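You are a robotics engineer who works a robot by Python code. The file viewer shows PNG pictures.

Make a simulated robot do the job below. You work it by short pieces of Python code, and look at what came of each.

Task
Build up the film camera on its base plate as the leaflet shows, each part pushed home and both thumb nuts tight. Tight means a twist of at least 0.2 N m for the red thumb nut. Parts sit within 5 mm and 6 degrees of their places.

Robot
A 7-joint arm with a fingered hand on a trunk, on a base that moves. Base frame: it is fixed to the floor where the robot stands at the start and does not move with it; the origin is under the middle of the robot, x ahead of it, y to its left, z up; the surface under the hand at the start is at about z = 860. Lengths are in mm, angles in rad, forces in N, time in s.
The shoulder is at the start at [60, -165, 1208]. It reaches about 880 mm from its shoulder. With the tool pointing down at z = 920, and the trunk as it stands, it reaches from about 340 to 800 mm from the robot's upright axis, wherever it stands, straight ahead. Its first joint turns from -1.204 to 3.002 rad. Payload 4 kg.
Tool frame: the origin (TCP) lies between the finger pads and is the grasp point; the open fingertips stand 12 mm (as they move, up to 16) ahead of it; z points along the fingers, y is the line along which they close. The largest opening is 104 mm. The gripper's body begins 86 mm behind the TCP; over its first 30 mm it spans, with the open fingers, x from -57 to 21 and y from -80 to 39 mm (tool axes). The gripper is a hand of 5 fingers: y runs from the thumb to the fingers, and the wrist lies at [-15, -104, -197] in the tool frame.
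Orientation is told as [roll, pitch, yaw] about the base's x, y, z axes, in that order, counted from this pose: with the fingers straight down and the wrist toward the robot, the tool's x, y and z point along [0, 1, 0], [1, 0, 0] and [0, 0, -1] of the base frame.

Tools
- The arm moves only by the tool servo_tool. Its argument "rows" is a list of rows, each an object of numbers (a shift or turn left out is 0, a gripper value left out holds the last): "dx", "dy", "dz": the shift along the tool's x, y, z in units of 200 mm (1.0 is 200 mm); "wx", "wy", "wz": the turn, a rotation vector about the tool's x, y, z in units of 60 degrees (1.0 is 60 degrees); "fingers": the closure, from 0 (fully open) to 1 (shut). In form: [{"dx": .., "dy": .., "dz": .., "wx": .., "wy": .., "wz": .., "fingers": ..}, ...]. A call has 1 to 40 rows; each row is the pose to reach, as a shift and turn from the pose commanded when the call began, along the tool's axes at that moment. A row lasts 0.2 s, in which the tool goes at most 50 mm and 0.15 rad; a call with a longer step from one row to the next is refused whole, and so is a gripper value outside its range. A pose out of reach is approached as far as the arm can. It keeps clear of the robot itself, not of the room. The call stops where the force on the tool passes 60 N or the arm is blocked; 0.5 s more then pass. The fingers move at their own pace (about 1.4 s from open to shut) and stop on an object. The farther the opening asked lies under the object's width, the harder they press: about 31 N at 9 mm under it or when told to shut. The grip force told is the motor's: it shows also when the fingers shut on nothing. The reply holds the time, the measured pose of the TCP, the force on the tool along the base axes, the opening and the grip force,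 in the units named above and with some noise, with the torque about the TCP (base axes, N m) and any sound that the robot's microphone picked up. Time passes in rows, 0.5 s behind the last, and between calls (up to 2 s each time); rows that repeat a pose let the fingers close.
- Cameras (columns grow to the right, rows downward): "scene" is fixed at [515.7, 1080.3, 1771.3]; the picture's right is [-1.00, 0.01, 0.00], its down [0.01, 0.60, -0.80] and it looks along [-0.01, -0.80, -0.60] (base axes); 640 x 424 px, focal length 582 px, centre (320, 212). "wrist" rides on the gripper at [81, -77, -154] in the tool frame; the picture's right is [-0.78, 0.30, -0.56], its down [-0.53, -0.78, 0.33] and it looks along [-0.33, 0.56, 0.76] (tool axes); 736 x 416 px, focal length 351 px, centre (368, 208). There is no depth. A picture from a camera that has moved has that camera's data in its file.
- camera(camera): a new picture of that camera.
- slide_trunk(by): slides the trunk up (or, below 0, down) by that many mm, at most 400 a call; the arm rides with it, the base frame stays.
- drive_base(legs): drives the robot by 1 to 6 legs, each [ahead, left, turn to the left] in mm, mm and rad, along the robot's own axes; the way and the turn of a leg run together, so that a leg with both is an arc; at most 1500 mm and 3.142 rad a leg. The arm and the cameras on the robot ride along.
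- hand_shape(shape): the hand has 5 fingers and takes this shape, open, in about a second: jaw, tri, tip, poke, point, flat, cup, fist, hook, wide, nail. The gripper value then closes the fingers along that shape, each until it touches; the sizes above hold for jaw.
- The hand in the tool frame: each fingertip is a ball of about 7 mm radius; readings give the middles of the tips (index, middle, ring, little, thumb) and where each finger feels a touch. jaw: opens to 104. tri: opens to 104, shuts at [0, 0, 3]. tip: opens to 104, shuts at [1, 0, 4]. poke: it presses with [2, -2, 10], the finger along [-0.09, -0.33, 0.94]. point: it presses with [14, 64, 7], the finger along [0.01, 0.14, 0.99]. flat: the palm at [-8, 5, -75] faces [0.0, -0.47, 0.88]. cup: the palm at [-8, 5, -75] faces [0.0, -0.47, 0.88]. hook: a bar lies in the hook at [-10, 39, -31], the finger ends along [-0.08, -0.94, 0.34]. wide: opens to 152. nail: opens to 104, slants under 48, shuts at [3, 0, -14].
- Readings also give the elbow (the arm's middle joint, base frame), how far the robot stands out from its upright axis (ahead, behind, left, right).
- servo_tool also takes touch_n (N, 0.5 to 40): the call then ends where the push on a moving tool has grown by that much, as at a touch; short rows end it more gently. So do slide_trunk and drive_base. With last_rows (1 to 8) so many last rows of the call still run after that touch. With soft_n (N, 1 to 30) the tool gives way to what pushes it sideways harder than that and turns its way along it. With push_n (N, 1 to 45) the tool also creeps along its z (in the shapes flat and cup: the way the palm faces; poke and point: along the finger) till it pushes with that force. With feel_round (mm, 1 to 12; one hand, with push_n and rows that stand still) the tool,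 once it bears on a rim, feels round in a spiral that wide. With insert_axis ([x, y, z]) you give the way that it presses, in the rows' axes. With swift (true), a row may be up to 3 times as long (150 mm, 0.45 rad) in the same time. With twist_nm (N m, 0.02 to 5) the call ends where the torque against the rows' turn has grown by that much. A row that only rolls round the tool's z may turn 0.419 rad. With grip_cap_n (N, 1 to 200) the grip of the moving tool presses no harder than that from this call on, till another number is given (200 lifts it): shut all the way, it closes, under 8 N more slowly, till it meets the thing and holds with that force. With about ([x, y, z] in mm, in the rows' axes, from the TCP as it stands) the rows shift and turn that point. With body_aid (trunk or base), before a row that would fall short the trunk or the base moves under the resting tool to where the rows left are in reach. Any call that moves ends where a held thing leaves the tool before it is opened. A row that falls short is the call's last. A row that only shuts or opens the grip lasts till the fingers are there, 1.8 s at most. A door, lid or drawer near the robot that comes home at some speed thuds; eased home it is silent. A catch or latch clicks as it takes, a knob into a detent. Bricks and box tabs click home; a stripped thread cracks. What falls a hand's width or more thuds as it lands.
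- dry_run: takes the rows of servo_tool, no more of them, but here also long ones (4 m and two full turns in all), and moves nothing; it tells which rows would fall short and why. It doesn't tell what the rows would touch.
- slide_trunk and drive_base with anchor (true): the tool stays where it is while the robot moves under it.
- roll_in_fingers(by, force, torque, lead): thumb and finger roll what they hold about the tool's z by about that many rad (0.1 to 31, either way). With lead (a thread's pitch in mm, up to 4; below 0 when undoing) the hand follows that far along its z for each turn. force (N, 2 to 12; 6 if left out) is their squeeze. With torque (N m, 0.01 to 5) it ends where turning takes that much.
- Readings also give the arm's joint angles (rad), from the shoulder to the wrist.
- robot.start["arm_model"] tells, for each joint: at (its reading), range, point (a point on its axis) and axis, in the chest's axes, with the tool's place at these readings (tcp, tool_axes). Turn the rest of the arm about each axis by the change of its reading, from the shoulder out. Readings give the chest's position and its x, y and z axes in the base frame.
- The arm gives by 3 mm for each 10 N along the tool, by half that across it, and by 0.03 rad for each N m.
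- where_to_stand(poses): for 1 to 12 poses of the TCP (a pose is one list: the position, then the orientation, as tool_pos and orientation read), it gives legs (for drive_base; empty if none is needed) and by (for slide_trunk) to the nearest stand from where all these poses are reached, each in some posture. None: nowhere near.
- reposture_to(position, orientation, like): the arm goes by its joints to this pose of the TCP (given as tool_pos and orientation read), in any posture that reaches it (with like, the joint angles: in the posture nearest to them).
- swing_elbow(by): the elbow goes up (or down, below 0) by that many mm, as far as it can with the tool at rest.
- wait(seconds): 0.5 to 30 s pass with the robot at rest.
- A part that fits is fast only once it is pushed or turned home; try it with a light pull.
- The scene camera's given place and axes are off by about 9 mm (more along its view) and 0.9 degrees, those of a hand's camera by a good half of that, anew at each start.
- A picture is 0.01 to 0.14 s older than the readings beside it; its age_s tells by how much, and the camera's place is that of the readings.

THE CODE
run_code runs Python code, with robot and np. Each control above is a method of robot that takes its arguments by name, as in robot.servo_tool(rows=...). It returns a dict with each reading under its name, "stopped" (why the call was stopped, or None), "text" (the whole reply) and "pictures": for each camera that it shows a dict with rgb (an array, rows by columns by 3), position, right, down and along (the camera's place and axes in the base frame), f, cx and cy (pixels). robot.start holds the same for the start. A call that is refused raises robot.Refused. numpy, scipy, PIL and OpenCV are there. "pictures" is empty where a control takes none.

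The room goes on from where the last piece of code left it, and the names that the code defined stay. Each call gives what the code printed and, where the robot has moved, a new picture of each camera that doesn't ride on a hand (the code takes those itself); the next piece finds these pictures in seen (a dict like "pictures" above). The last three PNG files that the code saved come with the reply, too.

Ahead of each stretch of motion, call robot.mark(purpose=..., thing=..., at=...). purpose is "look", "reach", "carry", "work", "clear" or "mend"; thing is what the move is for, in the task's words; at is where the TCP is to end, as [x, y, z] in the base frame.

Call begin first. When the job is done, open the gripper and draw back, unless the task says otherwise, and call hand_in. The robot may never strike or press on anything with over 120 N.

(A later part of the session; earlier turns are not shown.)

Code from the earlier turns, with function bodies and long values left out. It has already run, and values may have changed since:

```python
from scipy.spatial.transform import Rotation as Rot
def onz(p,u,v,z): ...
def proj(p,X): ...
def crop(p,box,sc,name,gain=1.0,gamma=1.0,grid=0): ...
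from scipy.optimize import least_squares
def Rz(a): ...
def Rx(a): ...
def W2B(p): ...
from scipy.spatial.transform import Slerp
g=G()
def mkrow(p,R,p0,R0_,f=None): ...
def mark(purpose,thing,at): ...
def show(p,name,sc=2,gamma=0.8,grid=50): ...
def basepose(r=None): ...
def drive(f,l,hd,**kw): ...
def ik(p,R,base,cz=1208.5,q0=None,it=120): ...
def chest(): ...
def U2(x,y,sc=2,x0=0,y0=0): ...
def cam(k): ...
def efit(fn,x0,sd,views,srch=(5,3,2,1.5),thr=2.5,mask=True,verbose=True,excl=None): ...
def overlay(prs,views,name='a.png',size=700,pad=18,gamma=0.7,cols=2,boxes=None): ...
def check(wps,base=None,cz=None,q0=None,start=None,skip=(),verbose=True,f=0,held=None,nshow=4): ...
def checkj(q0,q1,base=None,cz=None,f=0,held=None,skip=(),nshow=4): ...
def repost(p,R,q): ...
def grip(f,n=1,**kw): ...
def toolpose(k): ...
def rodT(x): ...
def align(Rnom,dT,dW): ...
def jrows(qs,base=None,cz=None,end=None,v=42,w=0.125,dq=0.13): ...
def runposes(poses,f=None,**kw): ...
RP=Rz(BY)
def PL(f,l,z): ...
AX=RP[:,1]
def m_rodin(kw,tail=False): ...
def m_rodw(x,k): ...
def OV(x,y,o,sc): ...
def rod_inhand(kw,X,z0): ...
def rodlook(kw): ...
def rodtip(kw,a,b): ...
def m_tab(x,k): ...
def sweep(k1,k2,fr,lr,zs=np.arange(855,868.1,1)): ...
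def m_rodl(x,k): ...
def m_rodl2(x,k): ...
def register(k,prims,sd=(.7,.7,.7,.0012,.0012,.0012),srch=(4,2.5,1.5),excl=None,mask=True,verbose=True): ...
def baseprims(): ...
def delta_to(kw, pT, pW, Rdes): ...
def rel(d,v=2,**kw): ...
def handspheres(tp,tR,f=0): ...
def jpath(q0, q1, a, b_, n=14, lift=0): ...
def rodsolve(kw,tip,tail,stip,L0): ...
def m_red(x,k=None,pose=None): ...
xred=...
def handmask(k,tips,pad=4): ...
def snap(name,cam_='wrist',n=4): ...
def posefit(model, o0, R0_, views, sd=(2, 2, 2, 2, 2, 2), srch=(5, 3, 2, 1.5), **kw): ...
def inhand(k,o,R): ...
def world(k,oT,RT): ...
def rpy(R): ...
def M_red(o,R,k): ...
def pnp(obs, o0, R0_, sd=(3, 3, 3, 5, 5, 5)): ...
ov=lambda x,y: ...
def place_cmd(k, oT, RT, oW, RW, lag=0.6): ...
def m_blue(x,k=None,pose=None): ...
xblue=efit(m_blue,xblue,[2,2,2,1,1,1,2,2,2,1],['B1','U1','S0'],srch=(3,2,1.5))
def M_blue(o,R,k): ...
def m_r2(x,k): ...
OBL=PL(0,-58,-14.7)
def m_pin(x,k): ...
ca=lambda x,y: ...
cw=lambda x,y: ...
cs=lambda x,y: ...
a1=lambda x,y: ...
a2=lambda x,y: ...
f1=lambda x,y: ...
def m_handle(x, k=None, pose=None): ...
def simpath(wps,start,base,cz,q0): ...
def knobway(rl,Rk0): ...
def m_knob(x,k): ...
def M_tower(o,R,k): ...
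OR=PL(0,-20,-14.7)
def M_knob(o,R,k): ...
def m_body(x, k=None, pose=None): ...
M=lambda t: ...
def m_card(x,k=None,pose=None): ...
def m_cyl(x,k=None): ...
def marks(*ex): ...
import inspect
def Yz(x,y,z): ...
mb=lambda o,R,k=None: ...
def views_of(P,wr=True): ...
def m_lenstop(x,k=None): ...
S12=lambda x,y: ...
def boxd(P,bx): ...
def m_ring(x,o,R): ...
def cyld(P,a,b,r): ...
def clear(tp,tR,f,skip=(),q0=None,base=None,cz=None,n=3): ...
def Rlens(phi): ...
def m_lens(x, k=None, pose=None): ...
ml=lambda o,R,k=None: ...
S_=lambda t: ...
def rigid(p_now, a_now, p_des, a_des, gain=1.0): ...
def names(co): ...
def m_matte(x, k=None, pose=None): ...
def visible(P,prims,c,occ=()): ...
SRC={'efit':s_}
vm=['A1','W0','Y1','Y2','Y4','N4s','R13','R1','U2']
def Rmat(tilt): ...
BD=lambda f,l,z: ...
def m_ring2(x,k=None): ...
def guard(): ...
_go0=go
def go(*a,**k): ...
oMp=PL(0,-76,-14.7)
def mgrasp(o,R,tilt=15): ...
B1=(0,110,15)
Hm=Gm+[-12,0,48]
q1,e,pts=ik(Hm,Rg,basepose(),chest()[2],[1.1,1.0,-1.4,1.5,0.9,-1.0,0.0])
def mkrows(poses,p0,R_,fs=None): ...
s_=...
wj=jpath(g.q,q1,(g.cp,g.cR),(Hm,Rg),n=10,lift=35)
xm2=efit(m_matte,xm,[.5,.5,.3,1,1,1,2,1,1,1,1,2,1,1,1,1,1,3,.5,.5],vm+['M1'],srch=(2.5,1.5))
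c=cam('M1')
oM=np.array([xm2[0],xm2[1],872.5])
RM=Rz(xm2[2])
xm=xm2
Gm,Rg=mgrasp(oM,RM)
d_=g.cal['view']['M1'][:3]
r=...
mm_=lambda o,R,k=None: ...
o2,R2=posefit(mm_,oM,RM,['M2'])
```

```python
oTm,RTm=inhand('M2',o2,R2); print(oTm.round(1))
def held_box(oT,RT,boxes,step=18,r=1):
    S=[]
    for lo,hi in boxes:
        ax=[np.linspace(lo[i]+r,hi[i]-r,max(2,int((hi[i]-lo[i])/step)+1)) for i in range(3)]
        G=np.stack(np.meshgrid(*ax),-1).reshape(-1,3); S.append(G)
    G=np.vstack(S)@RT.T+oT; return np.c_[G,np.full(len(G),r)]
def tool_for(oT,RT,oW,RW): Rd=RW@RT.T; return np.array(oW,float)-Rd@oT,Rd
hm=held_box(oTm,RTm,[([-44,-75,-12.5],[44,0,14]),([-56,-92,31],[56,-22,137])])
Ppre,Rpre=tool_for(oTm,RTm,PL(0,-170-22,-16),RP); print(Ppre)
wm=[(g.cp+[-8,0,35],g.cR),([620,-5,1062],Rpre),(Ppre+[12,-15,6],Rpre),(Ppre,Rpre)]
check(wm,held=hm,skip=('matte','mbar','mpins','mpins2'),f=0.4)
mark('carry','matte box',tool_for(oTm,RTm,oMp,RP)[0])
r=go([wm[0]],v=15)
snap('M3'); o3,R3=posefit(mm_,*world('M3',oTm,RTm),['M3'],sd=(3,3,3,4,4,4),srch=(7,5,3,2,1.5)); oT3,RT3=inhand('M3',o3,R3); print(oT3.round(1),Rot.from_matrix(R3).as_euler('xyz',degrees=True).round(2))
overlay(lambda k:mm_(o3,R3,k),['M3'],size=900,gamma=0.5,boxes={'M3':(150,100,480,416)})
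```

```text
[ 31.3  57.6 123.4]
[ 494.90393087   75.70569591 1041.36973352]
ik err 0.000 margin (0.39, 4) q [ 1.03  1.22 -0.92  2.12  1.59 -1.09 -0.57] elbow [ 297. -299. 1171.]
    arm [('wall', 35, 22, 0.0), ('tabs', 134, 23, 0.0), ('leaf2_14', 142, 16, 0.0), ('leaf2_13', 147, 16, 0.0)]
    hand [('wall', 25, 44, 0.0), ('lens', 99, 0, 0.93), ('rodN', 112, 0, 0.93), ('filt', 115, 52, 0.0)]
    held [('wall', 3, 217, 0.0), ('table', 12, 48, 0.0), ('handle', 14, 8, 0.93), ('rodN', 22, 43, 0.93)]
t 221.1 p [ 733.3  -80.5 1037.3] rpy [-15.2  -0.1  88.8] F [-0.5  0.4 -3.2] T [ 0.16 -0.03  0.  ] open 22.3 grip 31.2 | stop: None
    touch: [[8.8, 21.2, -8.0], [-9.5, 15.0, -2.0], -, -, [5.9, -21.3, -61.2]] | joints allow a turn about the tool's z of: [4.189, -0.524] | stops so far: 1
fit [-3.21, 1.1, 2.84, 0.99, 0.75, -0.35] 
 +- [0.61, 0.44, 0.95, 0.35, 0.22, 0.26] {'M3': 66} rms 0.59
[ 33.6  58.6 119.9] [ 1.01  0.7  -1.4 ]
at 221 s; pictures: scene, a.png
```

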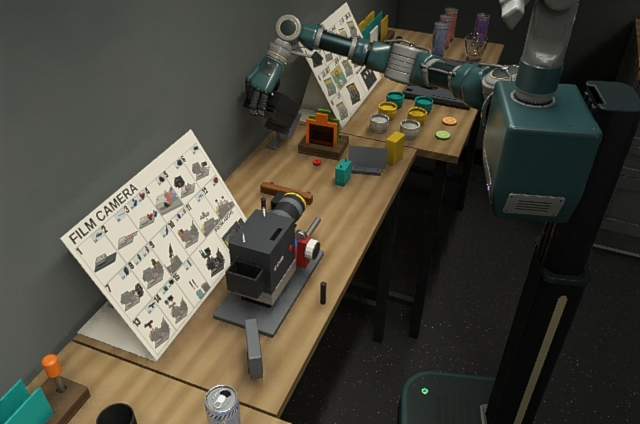

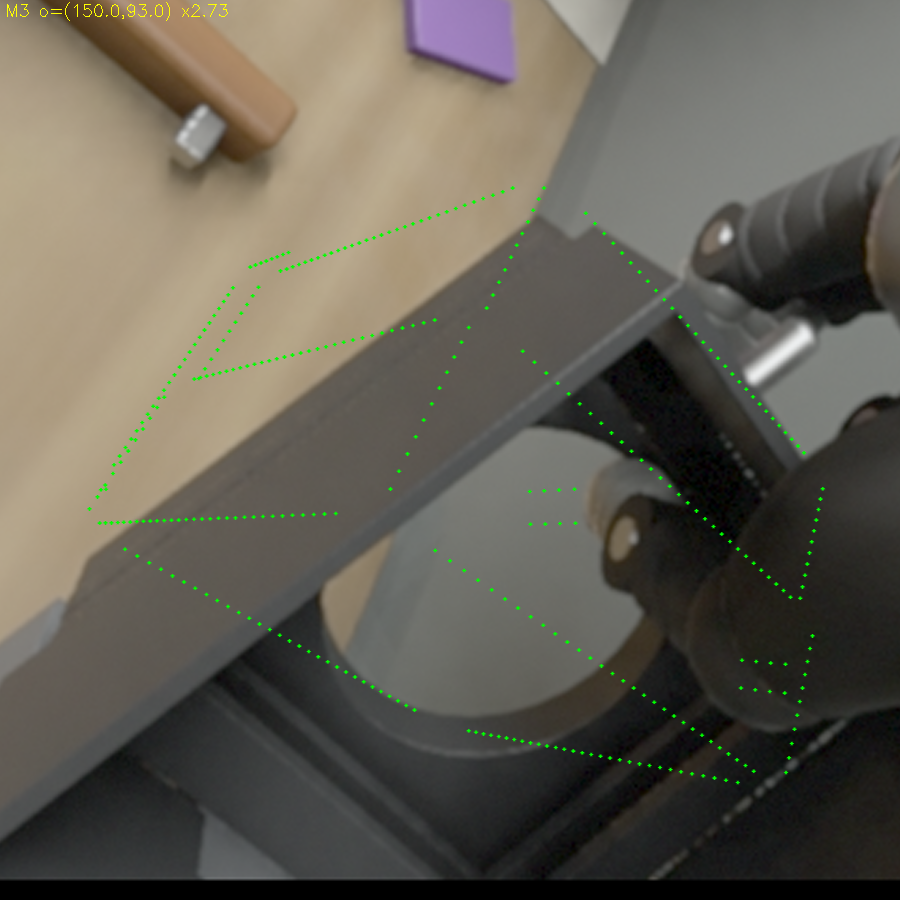

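```python
snap('M3s','scene',8); print(g.last['fingertips'],g.last['touch'],g.last['text'])
show(cam('M3'),'a.png',2,gamma=0.55); crop(cam('M3s'),(225,50,325,160),10,'b.png',gamma=0.5)
```

```text
[[7.9, 17.0, 2.5], [-8.8, 18.3, 2.4], [-24.8, -5.7, -65.7], [-37.0, -6.2, -70.5], [1.7, -2.6, -3.8]] [[8.8, 21.2, -8.0], [-9.5, 15.0, -2.0], None, None, [5.9, -21.3, -61.2]] t: 221.1
tool_pos: [646.1, -356.1, 1037.3]
orientation: [-0.266, -0.002, 1.155]
force: [-0.3, 0.6, -3.2]
ft_torque: [0.14, -0.09, 0.0]
opening: 22.3
grasp_force: 31.2
shape: tri
fingertips: [[7.9, 17.0, 2.5], [-8.8, 18.3, 2.4], [-24.8, -5.7, -65.7], [-37.0, -6.2, -70.5], [1.7, -2.6, -3.8]]
touch: [[8.8, 21.2, -8.0], [-9.5, 15.0, -2.0], -, -, [5.9, -21.3, -61.2]]
joint angles: [1.278, 0.904, -0.929, 0.953, 1.756, -1.4, -1.417]
elbow: [261.5, -358.8, 1173.1]
joints allow a turn about the tool's z of: [4.189, -0.524]
trunk travel left (down, up): [-721.0, 189.0]
robot x, y, heading: [44.5, 103.1, -0.132]
stands out: [702.0, 240.0, 240.0, 517.0]
chest position: [45.9, 94.2, 1225.8]
chest axes: [[0.9911, -0.133, -0.0033], [0.133, 0.9911, 0.0039], [0.0027, -0.0043, 1.0]]
stops so far: 1
at 221 s; pictures: a.png, b.png
```

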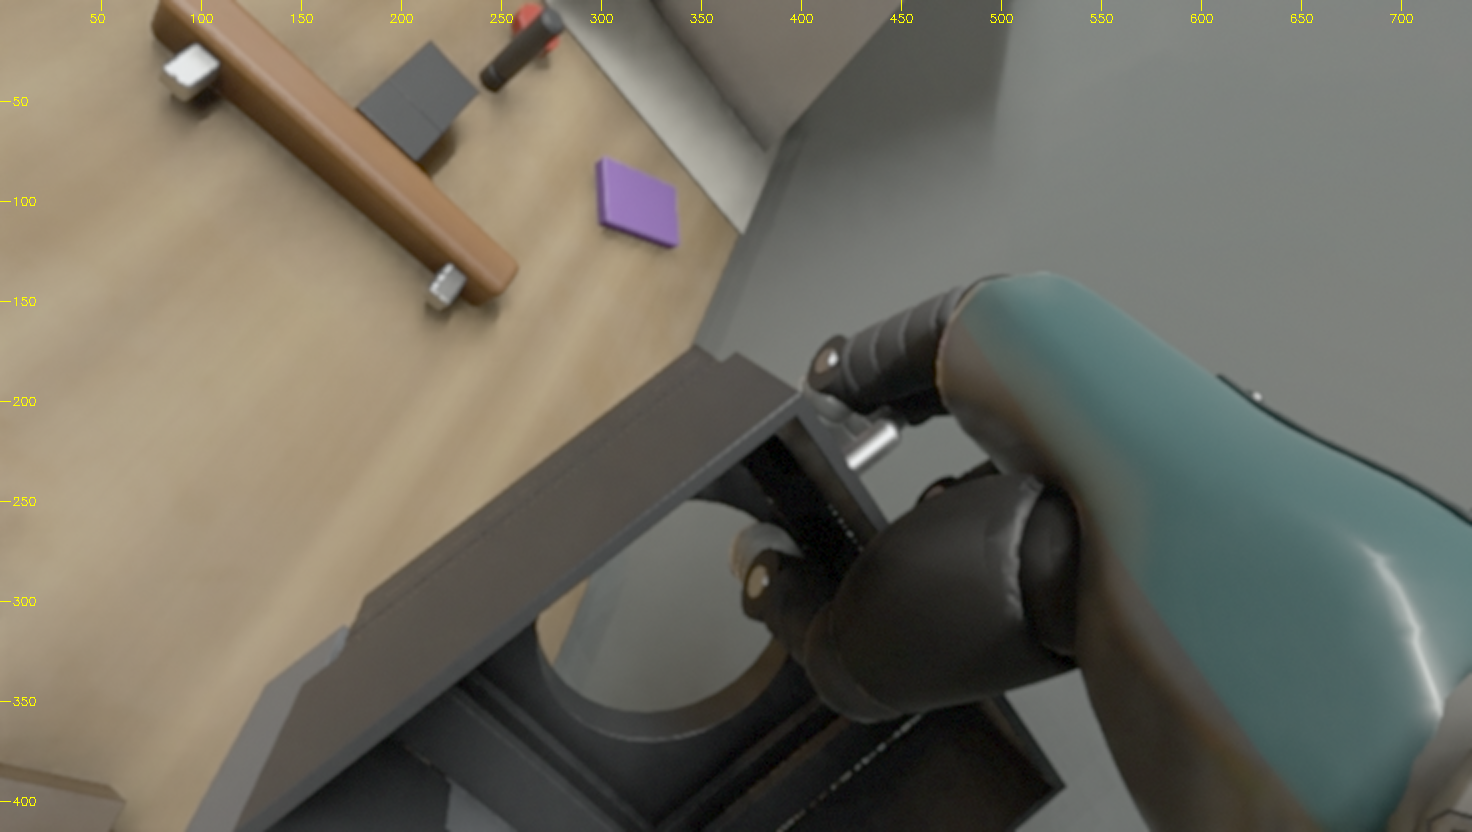

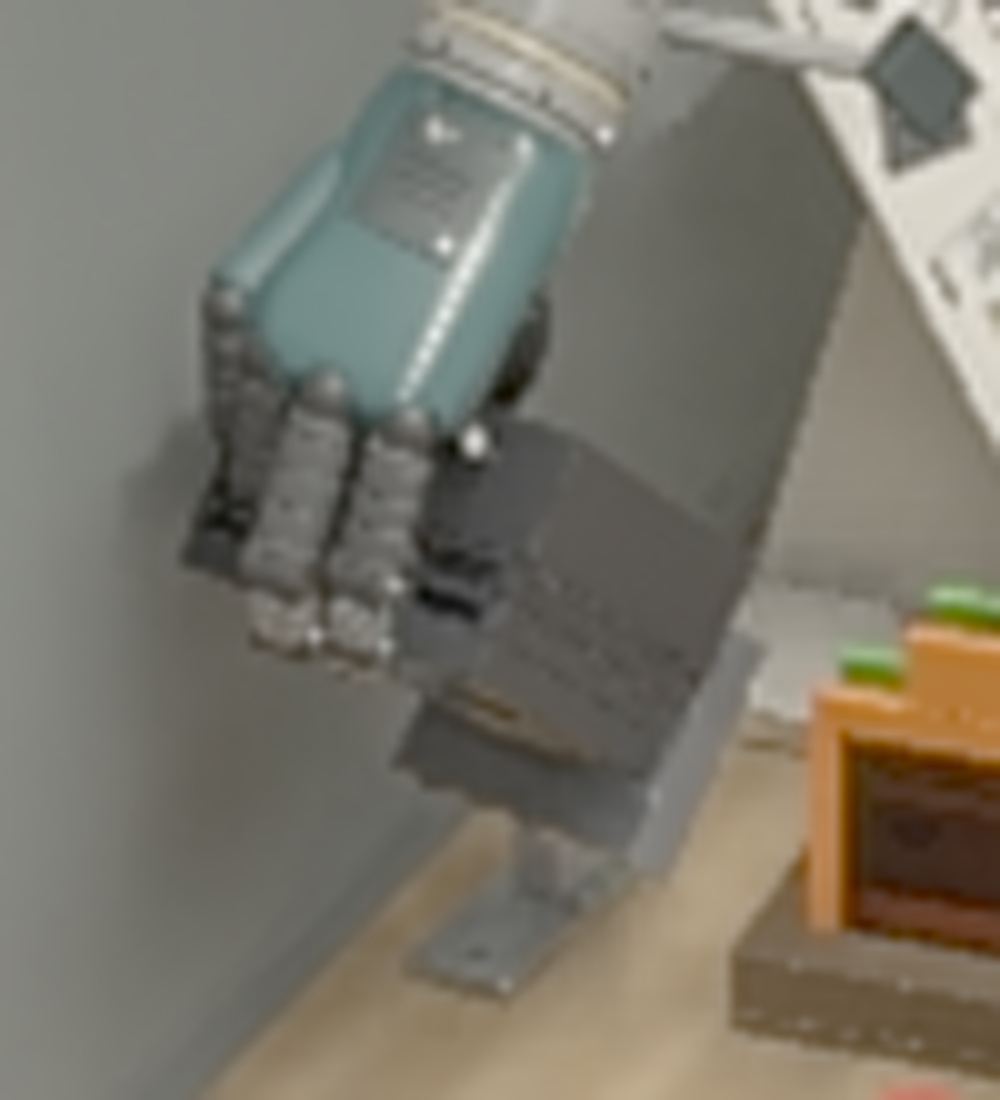

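```python
def pnp2(obs,o0,R0_):
    def res(x):
        R=Rot.from_rotvec(x[3:]).as_matrix()@R0_; o=o0+x[:3]
        return np.concatenate([(proj(cam(k),(o+R@np.array(X,float))[None])[0]-U2(*u)) for k,X,u in obs])
    r=least_squares(res,np.zeros(6),x_scale=[1,1,1,.01,.01,.01],loss='soft_l1'); print('pnp res',np.linalg.norm(r.fun.reshape(-1,2),axis=1).round(1))
    return o0+r.x[:3],Rot.from_rotvec(r.x[3:]).as_matrix()@R0_
S10=lambda x,y:(x,y,10,225,50)
obs=[('M3',(-55.6,-91.9,136.5),(801,393)),('M3',(-55.6,-56.5,136.5),(738,352)),('M3',(-52.4,-22.4,133.7),(696,344)),('M3',(55.6,-91.9,136.5),(1066,787)),('M3',(-52.4,-22.4,34.7),(366,596)),('M3',(-43,0,-12.5),(264,688)),
 ('M3s',(-55.6,-91.9,136.5),S10(578,447)),('M3s',(-55.6,-91.9,31.5),S10(748,570)),('M3s',(-52.4,-22.4,133.7),S10(485,672)),('M3s',(52.4,-22.4,133.7),S10(182,560))]
o3,R3=pnp2(obs,np.array([735,-180,950.]),Rx(-60))
def mm_(o,R,k=None): return m_matte(xm,k,(o,R))
o3,R3=posefit(mm_,o3,R3,['M3','M3s'],srch=(3,2,1.5)); print(o3.round(1),Rot.from_matrix(R3).as_euler('xyz',degrees=True).round(1))
oT3,RT3=inhand('M3',o3,R3)
overlay(lambda k:mm_(o3,R3,k),['M3','M3s'],size=800,gamma=0.5)
tp,tR=toolpose('M3')
loc=lambda v:((tp+tR@np.array(v,float)-o3)@R3).round(1)
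print('tips',[loc(t) for t in g.last['fingertips']]); print('touch',[loc(t) for t in g.last['touch'] if t]); print('tool axes in box',(R3.T@tR).round(2))
hm=held_box(oT3,RT3,[([-44,-75,-12.5],[44,0,14]),([-56,-92,31],[56,-22,137])],step=10); Wp=hm[:,:3]@tR.T+tp; print(Wp.min(0),Wp.max(0))
```

```text
pnp res [0.2 0.6 0.3 0.2 0.1 0.2 1.1 1.8 1.2 0.5]
fit [-0.32, 0.23, -0.05, 0.13, 0.17, 0.02] 
 +- [0.14, 0.29, 0.16, 0.16, 0.1, 0.13] {'M3': 135, 'M3s': 584} rms 0.66
[ 718.7 -147.7  939. ] [-49.4  -1.  -13.4]
tips [array([-10. , -16.5, 124.2]), array([  5.5, -16.6, 130.5]), array([  9.5, -85.3, 157.6]), array([ 20. , -90. , 163.8]), array([ -1.5, -34.1, 115.2])]
touch [array([-14.3, -21.9, 133.2]), array([  5.8, -22.2, 130.8]), array([-15.3, -90. , 133.6])]
tool axes in box [[-0.95 -0.21  0.24]
 [ 0.05  0.63  0.77]
 [-0.31  0.75 -0.59]]
[ 655.502046   -212.717429    931.51073442] [ 790.77199264  -48.49924241 1097.53520817]
at 221 s; pictures: a.png
```

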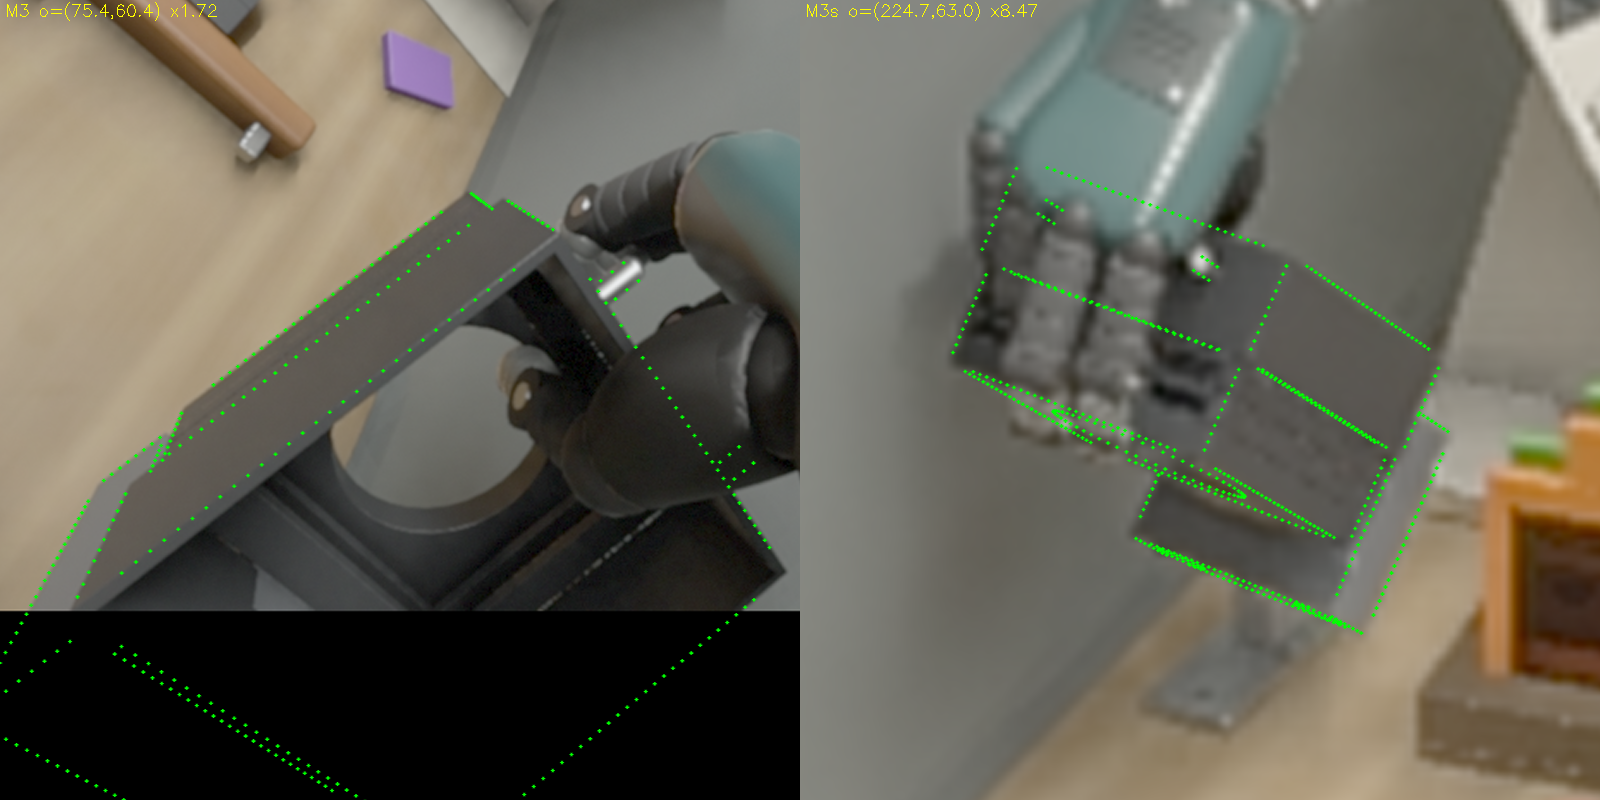

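```python
Ppre,Rpre=tool_for(oT3,RT3,PL(0,-170-35,-10),RP); print(Ppre)
sl_=Slerp([0,1],Rot.from_matrix([g.cR,Rpre])); S_=lambda t:sl_(t).as_matrix()
wm=[(np.array([718,-30,1050.]),S_(0.12)),(np.array([610,35,1066.]),S_(0.65)),(Ppre+[14,-12,10],Rpre),(Ppre,Rpre)]
q=check(wm,held=hm,skip=('matte','mbar','mpins','mpins2'),f=0.8,nshow=5); go(wm,dry=True)
Pf,Rf=tool_for(oT3,RT3,oMp,RP); check([(Pf,Rf)],start=(Ppre,Rpre),q0=q,skip=('matte','mbar','mpins','mpins2'),f=0.8)
crop(cam('M3s'),(295,95,355,165),10,'a.png',gamma=0.7); crop(cam('M1s'),(295,95,355,165),10,'b.png',gamma=0.7)
```

```text
[ 497.65728385   90.83111171 1035.54331707]
ik err 0.000 margin (0.16, 5) q [ 0.19  1.16 -0.35  1.86  2.7  -0.83 -1.89] elbow [ 225. -313. 1091.]
    arm [('wall', 43, 22, 0.0), ('tabs', 88, 16, 0.8), ('filt', 92, 16, 0.87), ('flag', 95, 16, 0.93), ('teal', 96, 16, 0.93)]
    hand [('wall', 33, 44, 0.0), ('lens', 108, 0, 0.93), ('rodF', 115, 52, 0.93), ('rodN', 116, 52, 0.93), ('handle', 128, 52, 0.93)]
    held [('wall', 12, 1271, 0.0), ('handle', 18, 24, 0.93), ('filt', 32, 3, 0.0), ('socket', 33, 213, 0.73), ('rodN', 35, 192, 0.93)]
11 rows: every row is in reach
fingertips at the last pose, as now bent (base frame): [[489.0, -92.0, 1043.0], [504.0, -99.0, 1050.0], [482.0, -163.0, 1076.0], [489.0, -171.0, 1083.0], [491.0, -111.0, 1033.0]]
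ik err 0.000 margin (0.18, 5) q [ 0.56  0.94 -0.75  1.9   2.44 -0.55 -1.69] elbow [ 290. -252. 1056.]
    arm [('bat', 79, 9, 0.57), ('lens', 80, 22, 0.86), ('flag', 81, 9, 0.86), ('teal', 94, 16, 0.29)]
    hand [('lens', 1, 0, 0.86), ('post', 58, 52, 0.86), ('tower', 68, 0, 0.86), ('ring', 71, 0, 0.86)]
at 221 s; pictures: scene, a.png, b.png
```

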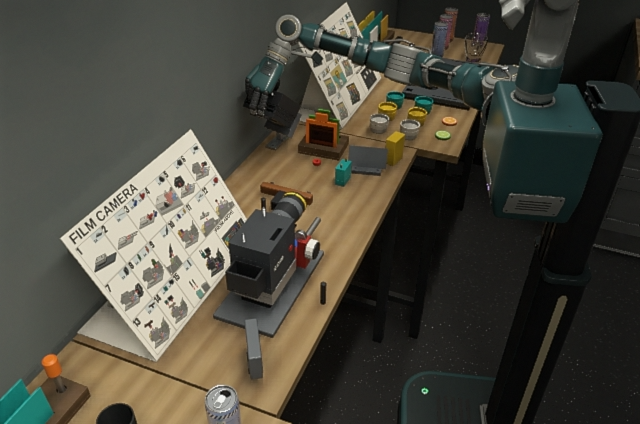

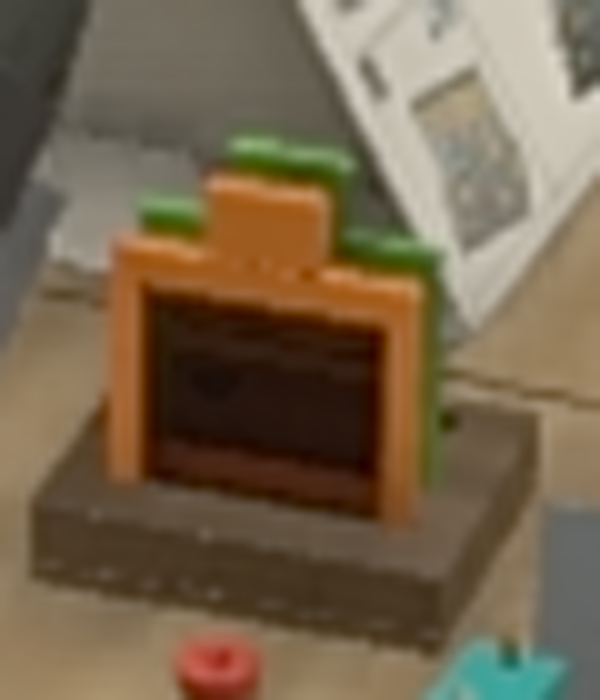

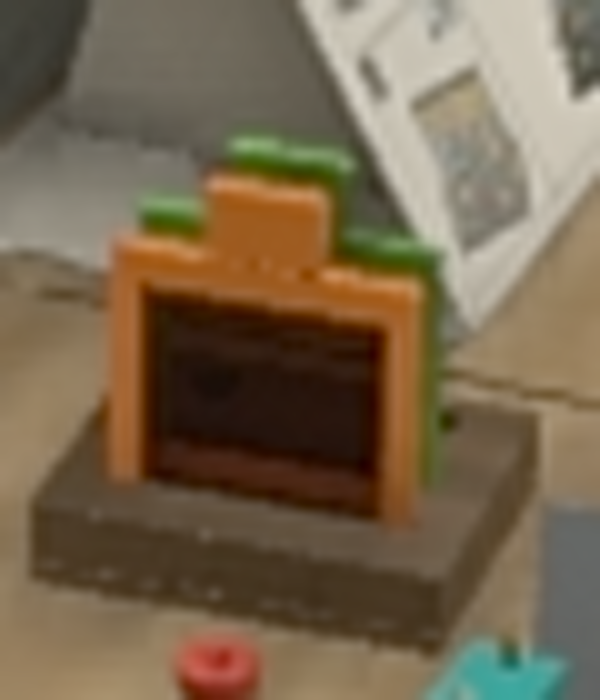

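```python
mark('carry','matte box',Pf)
r=go(wm,v=26,w=0.07,rnd=30); print(r['fingertips'],g.q)
snap('M4'); snap('M4s','scene',8)
o4,R4=posefit(mm_,*world('M4',oT3,RT3),['M4'],sd=(3,3,3,4,4,4),srch=(6,4,3,2,1.5)); print(o4.round(1),Rot.from_matrix(R4).as_euler('xyz',degrees=True).round(2))
overlay(lambda k:mm_(o4,R4,k),['M4','M4s'],size=800,gamma=0.5); show(cam('M4'),'b.png',2,gamma=0.6)
```

```text
t 224.8 p [ 496.7   90.9 1035.3] rpy [-27.9 -48.2 108.2] F [ 1.1  0.4 -3. ] T [ 0.11 -0.02 -0.01] open 14.7 grip 31.0 | stop: None
    touch: [[10.4, 16.2, -9.7], [-10.8, 8.9, -4.8], [-25.0, -11.1, -49.0], -, [-2.3, -3.6, -5.0]] | joints allow a turn about the tool's z of: [1.396, -2.269] | stops so far: 1
[[8.9, 8.9, 1.5], [-11.0, 9.7, -0.2], [-25.2, -3.0, -66.4], [-37.7, -6.5, -70.8], [-0.4, -6.1, -0.5]] [ 0.131  1.023 -0.202  1.897  2.47  -0.869 -1.703]
fit [0.92, -4.36, -2.28, -1.21, -0.83, 0.17] 
 +- [0.34, 1.06, 0.65, 0.67, 0.3, 0.33] {'M4': 74} rms 0.65
[496.6 116.4 917.6] [-1.28 -0.74  0.11]
at 225 s; pictures: scene, a.png, b.png
```

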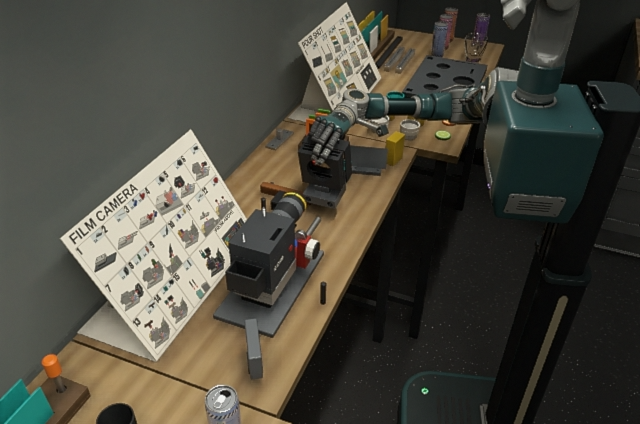

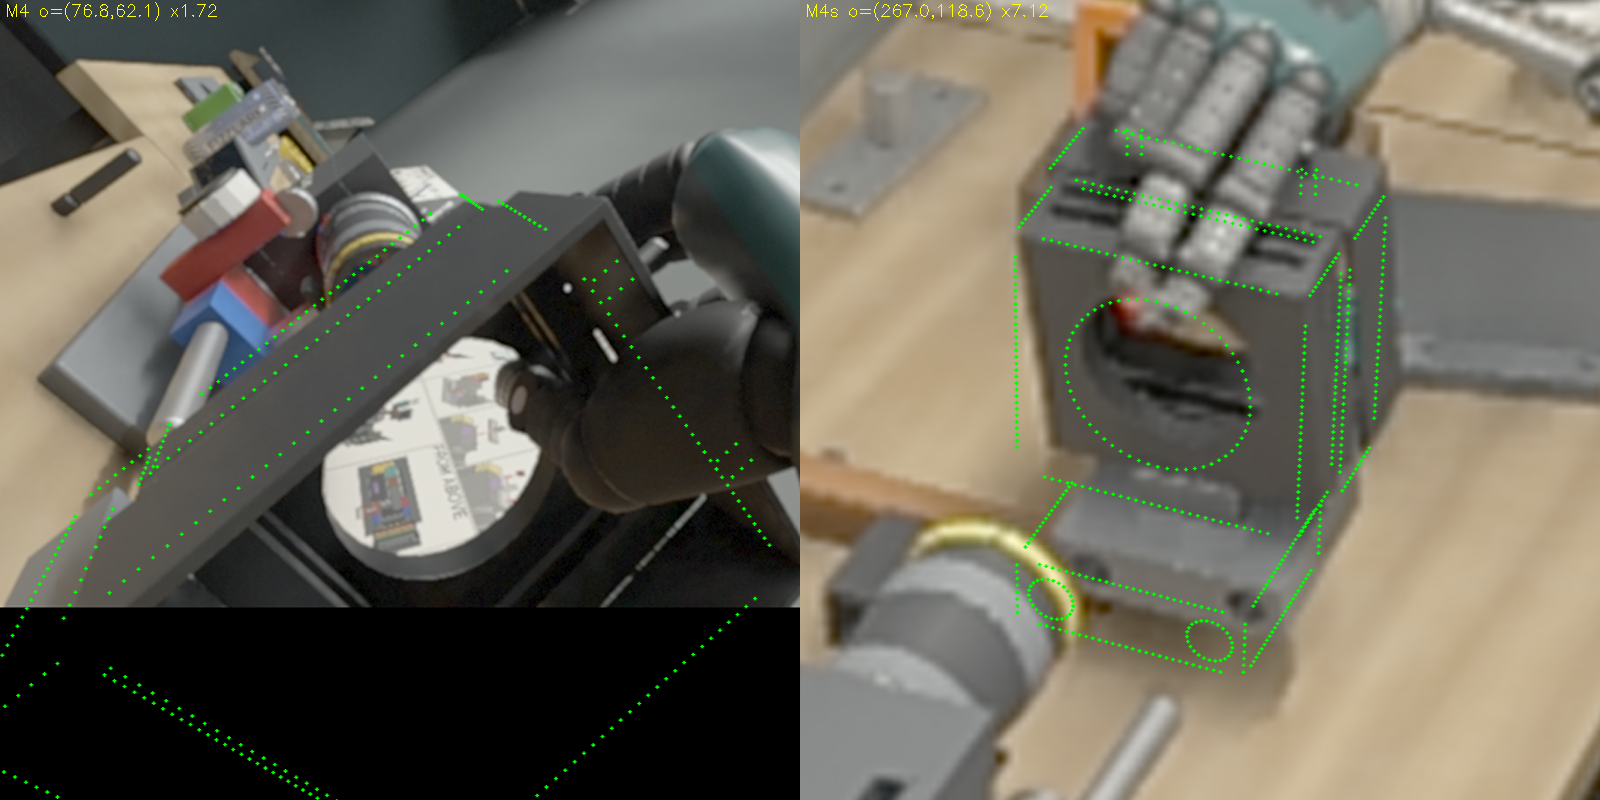

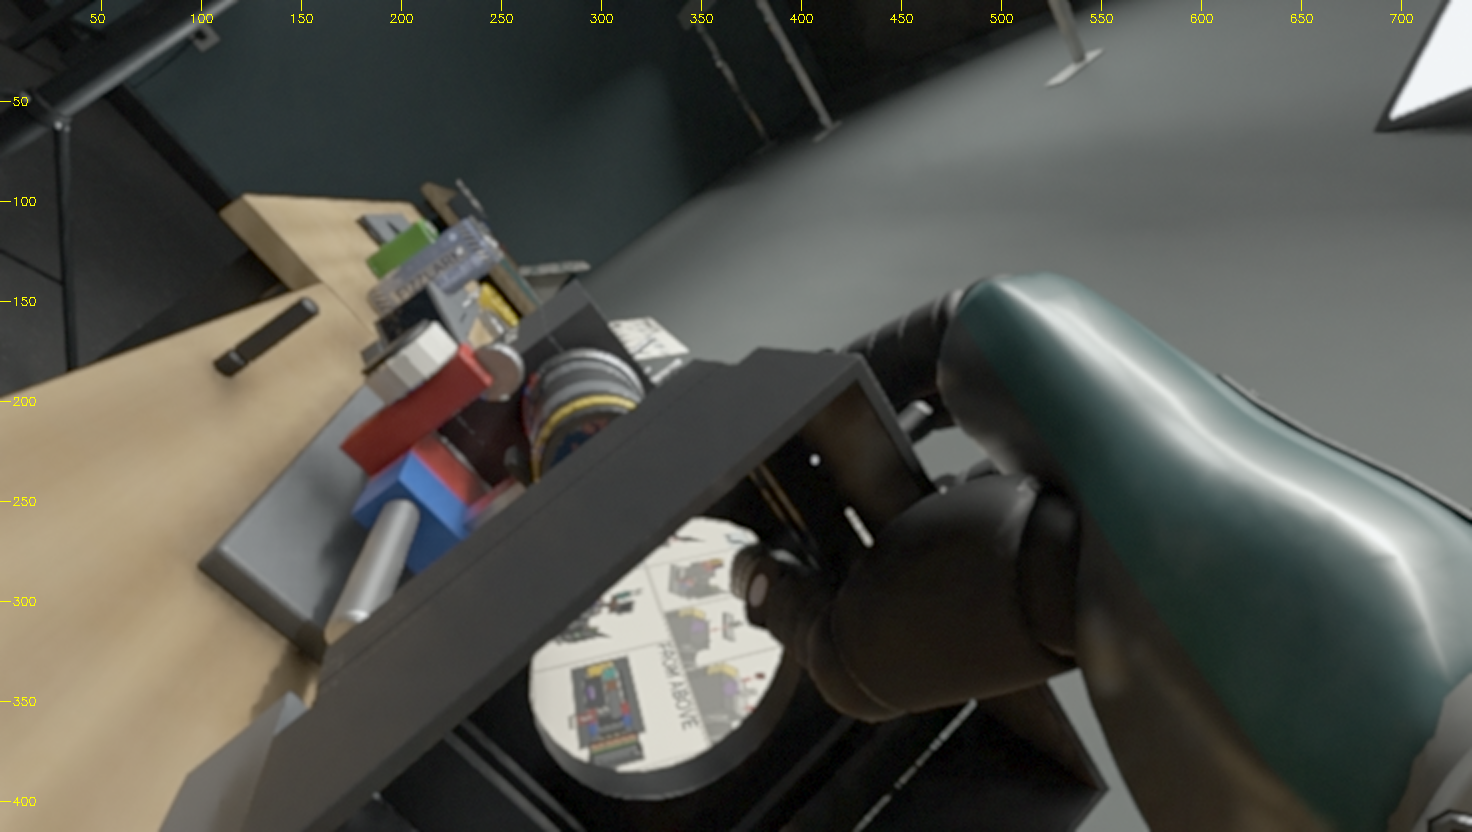

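```python
SO=lambda x,y:OV(x,y,(267,118.6),7.12)
obs=[('M4',(-55.6,-91.9,136.5),(858,353)),('M4',(-55.6,-56.5,136.5),(757,348)),('M4',(55.6,-91.9,136.5),(1110,789)),('M4',(-52.4,-22.4,34.7),(324,657)),('M4',(-43,0,-12.5),(188,774)),('M4',(-43,0,14),(288,690)),
 ('M4s',(52.4,-22.4,133.7),SO(218,232)),('M4s',(-52.4,-22.4,133.7),SO(508,298)),('M4s',(-55.6,-91.9,136.5),SO(585,167)),('M4s',(30,0,0),SO(290,573)),('M4s',(-30,0,0),SO(446,608))]
o4,R4=pnp2(obs,o4,R4)
def mm2(o,R,k=None):
    P=m_matte(xm,k,(o,R)); W_=lambda *v:o+R@np.array(v,float)
    if k and g.pics[k].get('cam')=='wrist' and k[0]=='M' and k>='M3':
        P=P[:3]+[('line',W_(-52.6,-91.9,31.5+3),W_(-52.6,-91.9,133.5))]
    return P
o4,R4=posefit(mm2,o4,R4,['M4','M4s'],srch=(3,2,1.5)); print(o4.round(1),Rot.from_matrix(R4).as_euler('xyz',degrees=True).round(2))
rods=[('cyl',PL(s*30,-76,-15.2),PL(s*30,-170,-16.3),7.5) for s in(-1,)]
asm=rods+m_blue(xblue,None,(OBL,RP))[:1] if False else rods
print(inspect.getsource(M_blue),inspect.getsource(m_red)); print(OBL,OR)
overlay(lambda k:mm2(o4,R4,k)+rods+M_blue(OBL,RP,k)[:1]+m_red(xred,k,(OR,RP))[:3],['M4','M4s'],size=900,gamma=0.55,boxes={'M4':(70,130,340,416)})
tp,tR=toolpose('M4'); loc=lambda v:((tp+tR@np.array(v,float)-o4)@R4).round(1)
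print('tips',[loc(t) for t in g.last['fingertips']]); print('touch',[loc(t) for t in g.last['touch'] if t]); print('tool axes in box',(R4.T@tR).round(2))
```

```text
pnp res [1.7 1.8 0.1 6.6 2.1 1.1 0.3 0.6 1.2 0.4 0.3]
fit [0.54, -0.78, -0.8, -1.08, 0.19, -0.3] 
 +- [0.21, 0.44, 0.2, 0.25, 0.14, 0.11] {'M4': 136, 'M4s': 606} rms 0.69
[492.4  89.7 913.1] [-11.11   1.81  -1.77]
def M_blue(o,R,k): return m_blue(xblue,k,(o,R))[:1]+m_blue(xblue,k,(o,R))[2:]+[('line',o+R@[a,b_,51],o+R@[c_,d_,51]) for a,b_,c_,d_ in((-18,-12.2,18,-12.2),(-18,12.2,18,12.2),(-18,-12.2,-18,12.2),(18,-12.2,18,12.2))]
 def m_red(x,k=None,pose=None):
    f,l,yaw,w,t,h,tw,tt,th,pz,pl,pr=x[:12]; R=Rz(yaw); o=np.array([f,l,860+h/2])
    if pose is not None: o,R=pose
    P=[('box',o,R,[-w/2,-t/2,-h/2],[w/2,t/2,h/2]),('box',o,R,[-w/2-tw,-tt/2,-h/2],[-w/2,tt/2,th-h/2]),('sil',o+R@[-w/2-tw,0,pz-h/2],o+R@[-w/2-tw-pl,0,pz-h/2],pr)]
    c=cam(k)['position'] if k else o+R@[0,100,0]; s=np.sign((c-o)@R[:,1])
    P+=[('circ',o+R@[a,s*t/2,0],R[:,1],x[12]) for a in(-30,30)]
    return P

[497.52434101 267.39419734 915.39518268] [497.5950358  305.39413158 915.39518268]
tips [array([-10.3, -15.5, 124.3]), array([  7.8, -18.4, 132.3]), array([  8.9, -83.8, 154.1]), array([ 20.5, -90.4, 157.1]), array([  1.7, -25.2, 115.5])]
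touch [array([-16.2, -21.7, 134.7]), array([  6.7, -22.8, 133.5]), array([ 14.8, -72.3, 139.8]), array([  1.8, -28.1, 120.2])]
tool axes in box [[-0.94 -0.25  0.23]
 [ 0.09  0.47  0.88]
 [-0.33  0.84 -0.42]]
at 225 s; pictures: a.png
```

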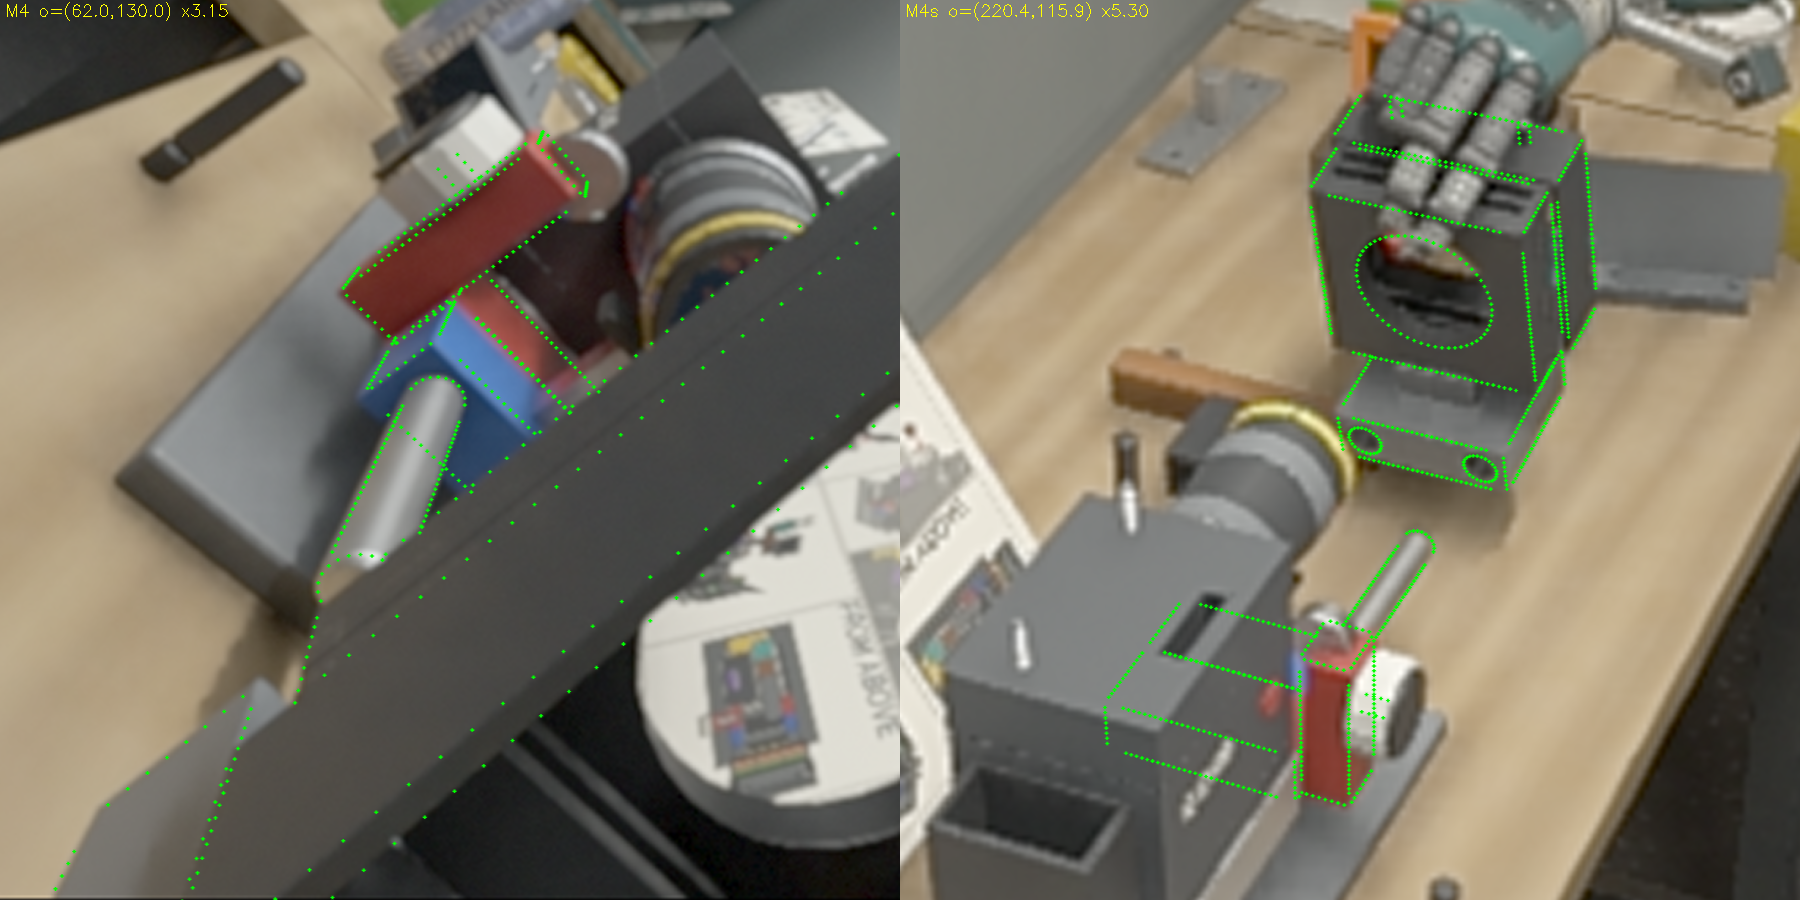

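```python
oT4,RT4=inhand('M4',o4,R4); hm=held_box(oT4,RT4,[([-44,-75,-12.5],[44,0,14]),([-56,-92,31],[56,-22,137])],step=10)
Pp,Rp=tool_for(oT4,RT4,PL(0,-170-14,-16),RP); print(Pp)
wm=[((g.cp+Pp)/2+[0,-3,5],Slerp([0,1],Rot.from_matrix([g.cR,Rp]))(0.6).as_matrix()),(Pp,Rp)]
q=check(wm,held=hm,skip=('matte','mbar','mpins','mpins2'),f=0.9,nshow=5)
Pf,Rf=tool_for(oT4,RT4,oMp-AX*14,RP); check([(Pf,Rf)],start=(Pp,Rp),q0=q,skip=('matte','mbar','mpins','mpins2'),f=0.9); r=go(wm+[(Pf,Rf)],dry=True)
if 'every row is in reach' in r['text']:
    r=go(wm,v=10,w=0.05,rnd=8,touch_n=5,hold=1); print(r['fingertips'],g.q,W2B(r['elbow']))
    snap('M5'); snap('M5s','scene',8)
    o5,R5=posefit(mm2,*world('M5',oT4,RT4),['M5','M5s'],sd=(3,3,3,4,4,4),srch=(6,4,3,2,1.5)); print(o5.round(1),Rot.from_matrix(R5).as_euler('xyz',degrees=True).round(2))
    overlay(lambda k:mm2(o5,R5,k)+rods+M_blue(OBL,RP,k)[:1]+m_red(xred,k,(OR,RP))[:2],['M5','M5s'],size=900,gamma=0.55,boxes={'M5':(70,130,440,416)})
```

```text
[ 497.19461836  119.57892422 1034.43206247]
ik err 0.000 margin (0.32, 5) q [ 0.12  0.84 -0.17  1.79  2.55 -0.97 -1.86] elbow [ 211. -257. 1003.]
    arm [('bat', 48, 11, 0.8), ('flag', 49, 12, 0.8), ('teal', 52, 16, 0.8), ('filt', 81, 16, 0.8), ('tabs', 88, 16, 0.4)]
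    hand [('lens', 84, 0, 0.8), ('rodF', 100, 52, 0.8), ('rodN', 101, 52, 0.8), ('handle', 124, 57, 0.8), ('teal', 136, 60, 0.8)]
    held [('rodN', 14, 193, 0.8), ('rodF', 14, 211, 0.8), ('handle', 16, 24, 0.6), ('table', 41, 213, 0.0), ('socket', 53, 105, 0.8)]
ik err 0.000 margin (0.33, 5) q [ 0.3   0.71 -0.4   1.82  2.4  -0.78 -1.79] elbow [ 248. -212.  983.]
    arm [('bat', 49, 11, 0.0), ('flag', 50, 12, 0.0), ('teal', 52, 16, 0.0), ('table', 79, 9, 0.83)]
    hand [('lens', 3, 52, 0.83), ('post', 64, 52, 0.83), ('tower', 78, 0, 0.83), ('ring', 82, 0, 0.83)]
6 rows: every row is in reach
fingertips at the last pose, as now bent (base frame): [[533.0, 15.0, 1039.0], [550.0, 5.0, 1046.0], [526.0, -55.0, 1068.0], [533.0, -65.0, 1072.0], [541.0, 2.0, 1029.0]]
t 226.8 p [ 496.3  118.9 1034.1] rpy [-38.4 -57.8 118.2] F [ 0.4 -0.3 -1.8] T [ 0.06 -0.02  0.  ] open 14.2 grip 31.0 | stop: None
    touch: [[10.2, 14.8, -9.7], [-10.6, 6.9, -4.1], [-25.4, -11.4, -47.9], -, [-1.8, -2.3, -4.1]] | joints allow a turn about the tool's z of: [1.571, -2.094] | stops so far: 1
[[8.3, 8.7, 0.6], [-10.0, 8.8, 0.3], [-25.2, -3.0, -66.4], [-37.7, -6.5, -70.8], [-0.4, -6.1, -0.5]] [ 0.124  0.794 -0.154  1.82   2.475 -0.972 -1.808] [ 211.9039669  -254.83502274  988.2       ]
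fit [-1.7, 0.61, 0.9, 0.62, 1.07, -0.38] 
 +- [0.17, 0.4, 0.25, 0.23, 0.11, 0.1] {'M5': 128, 'M5s': 603} rms 0.65
[494.4 142.  914.7] [ 0.75  1.13 -0.25]
at 227 s; pictures: scene, a.png
```

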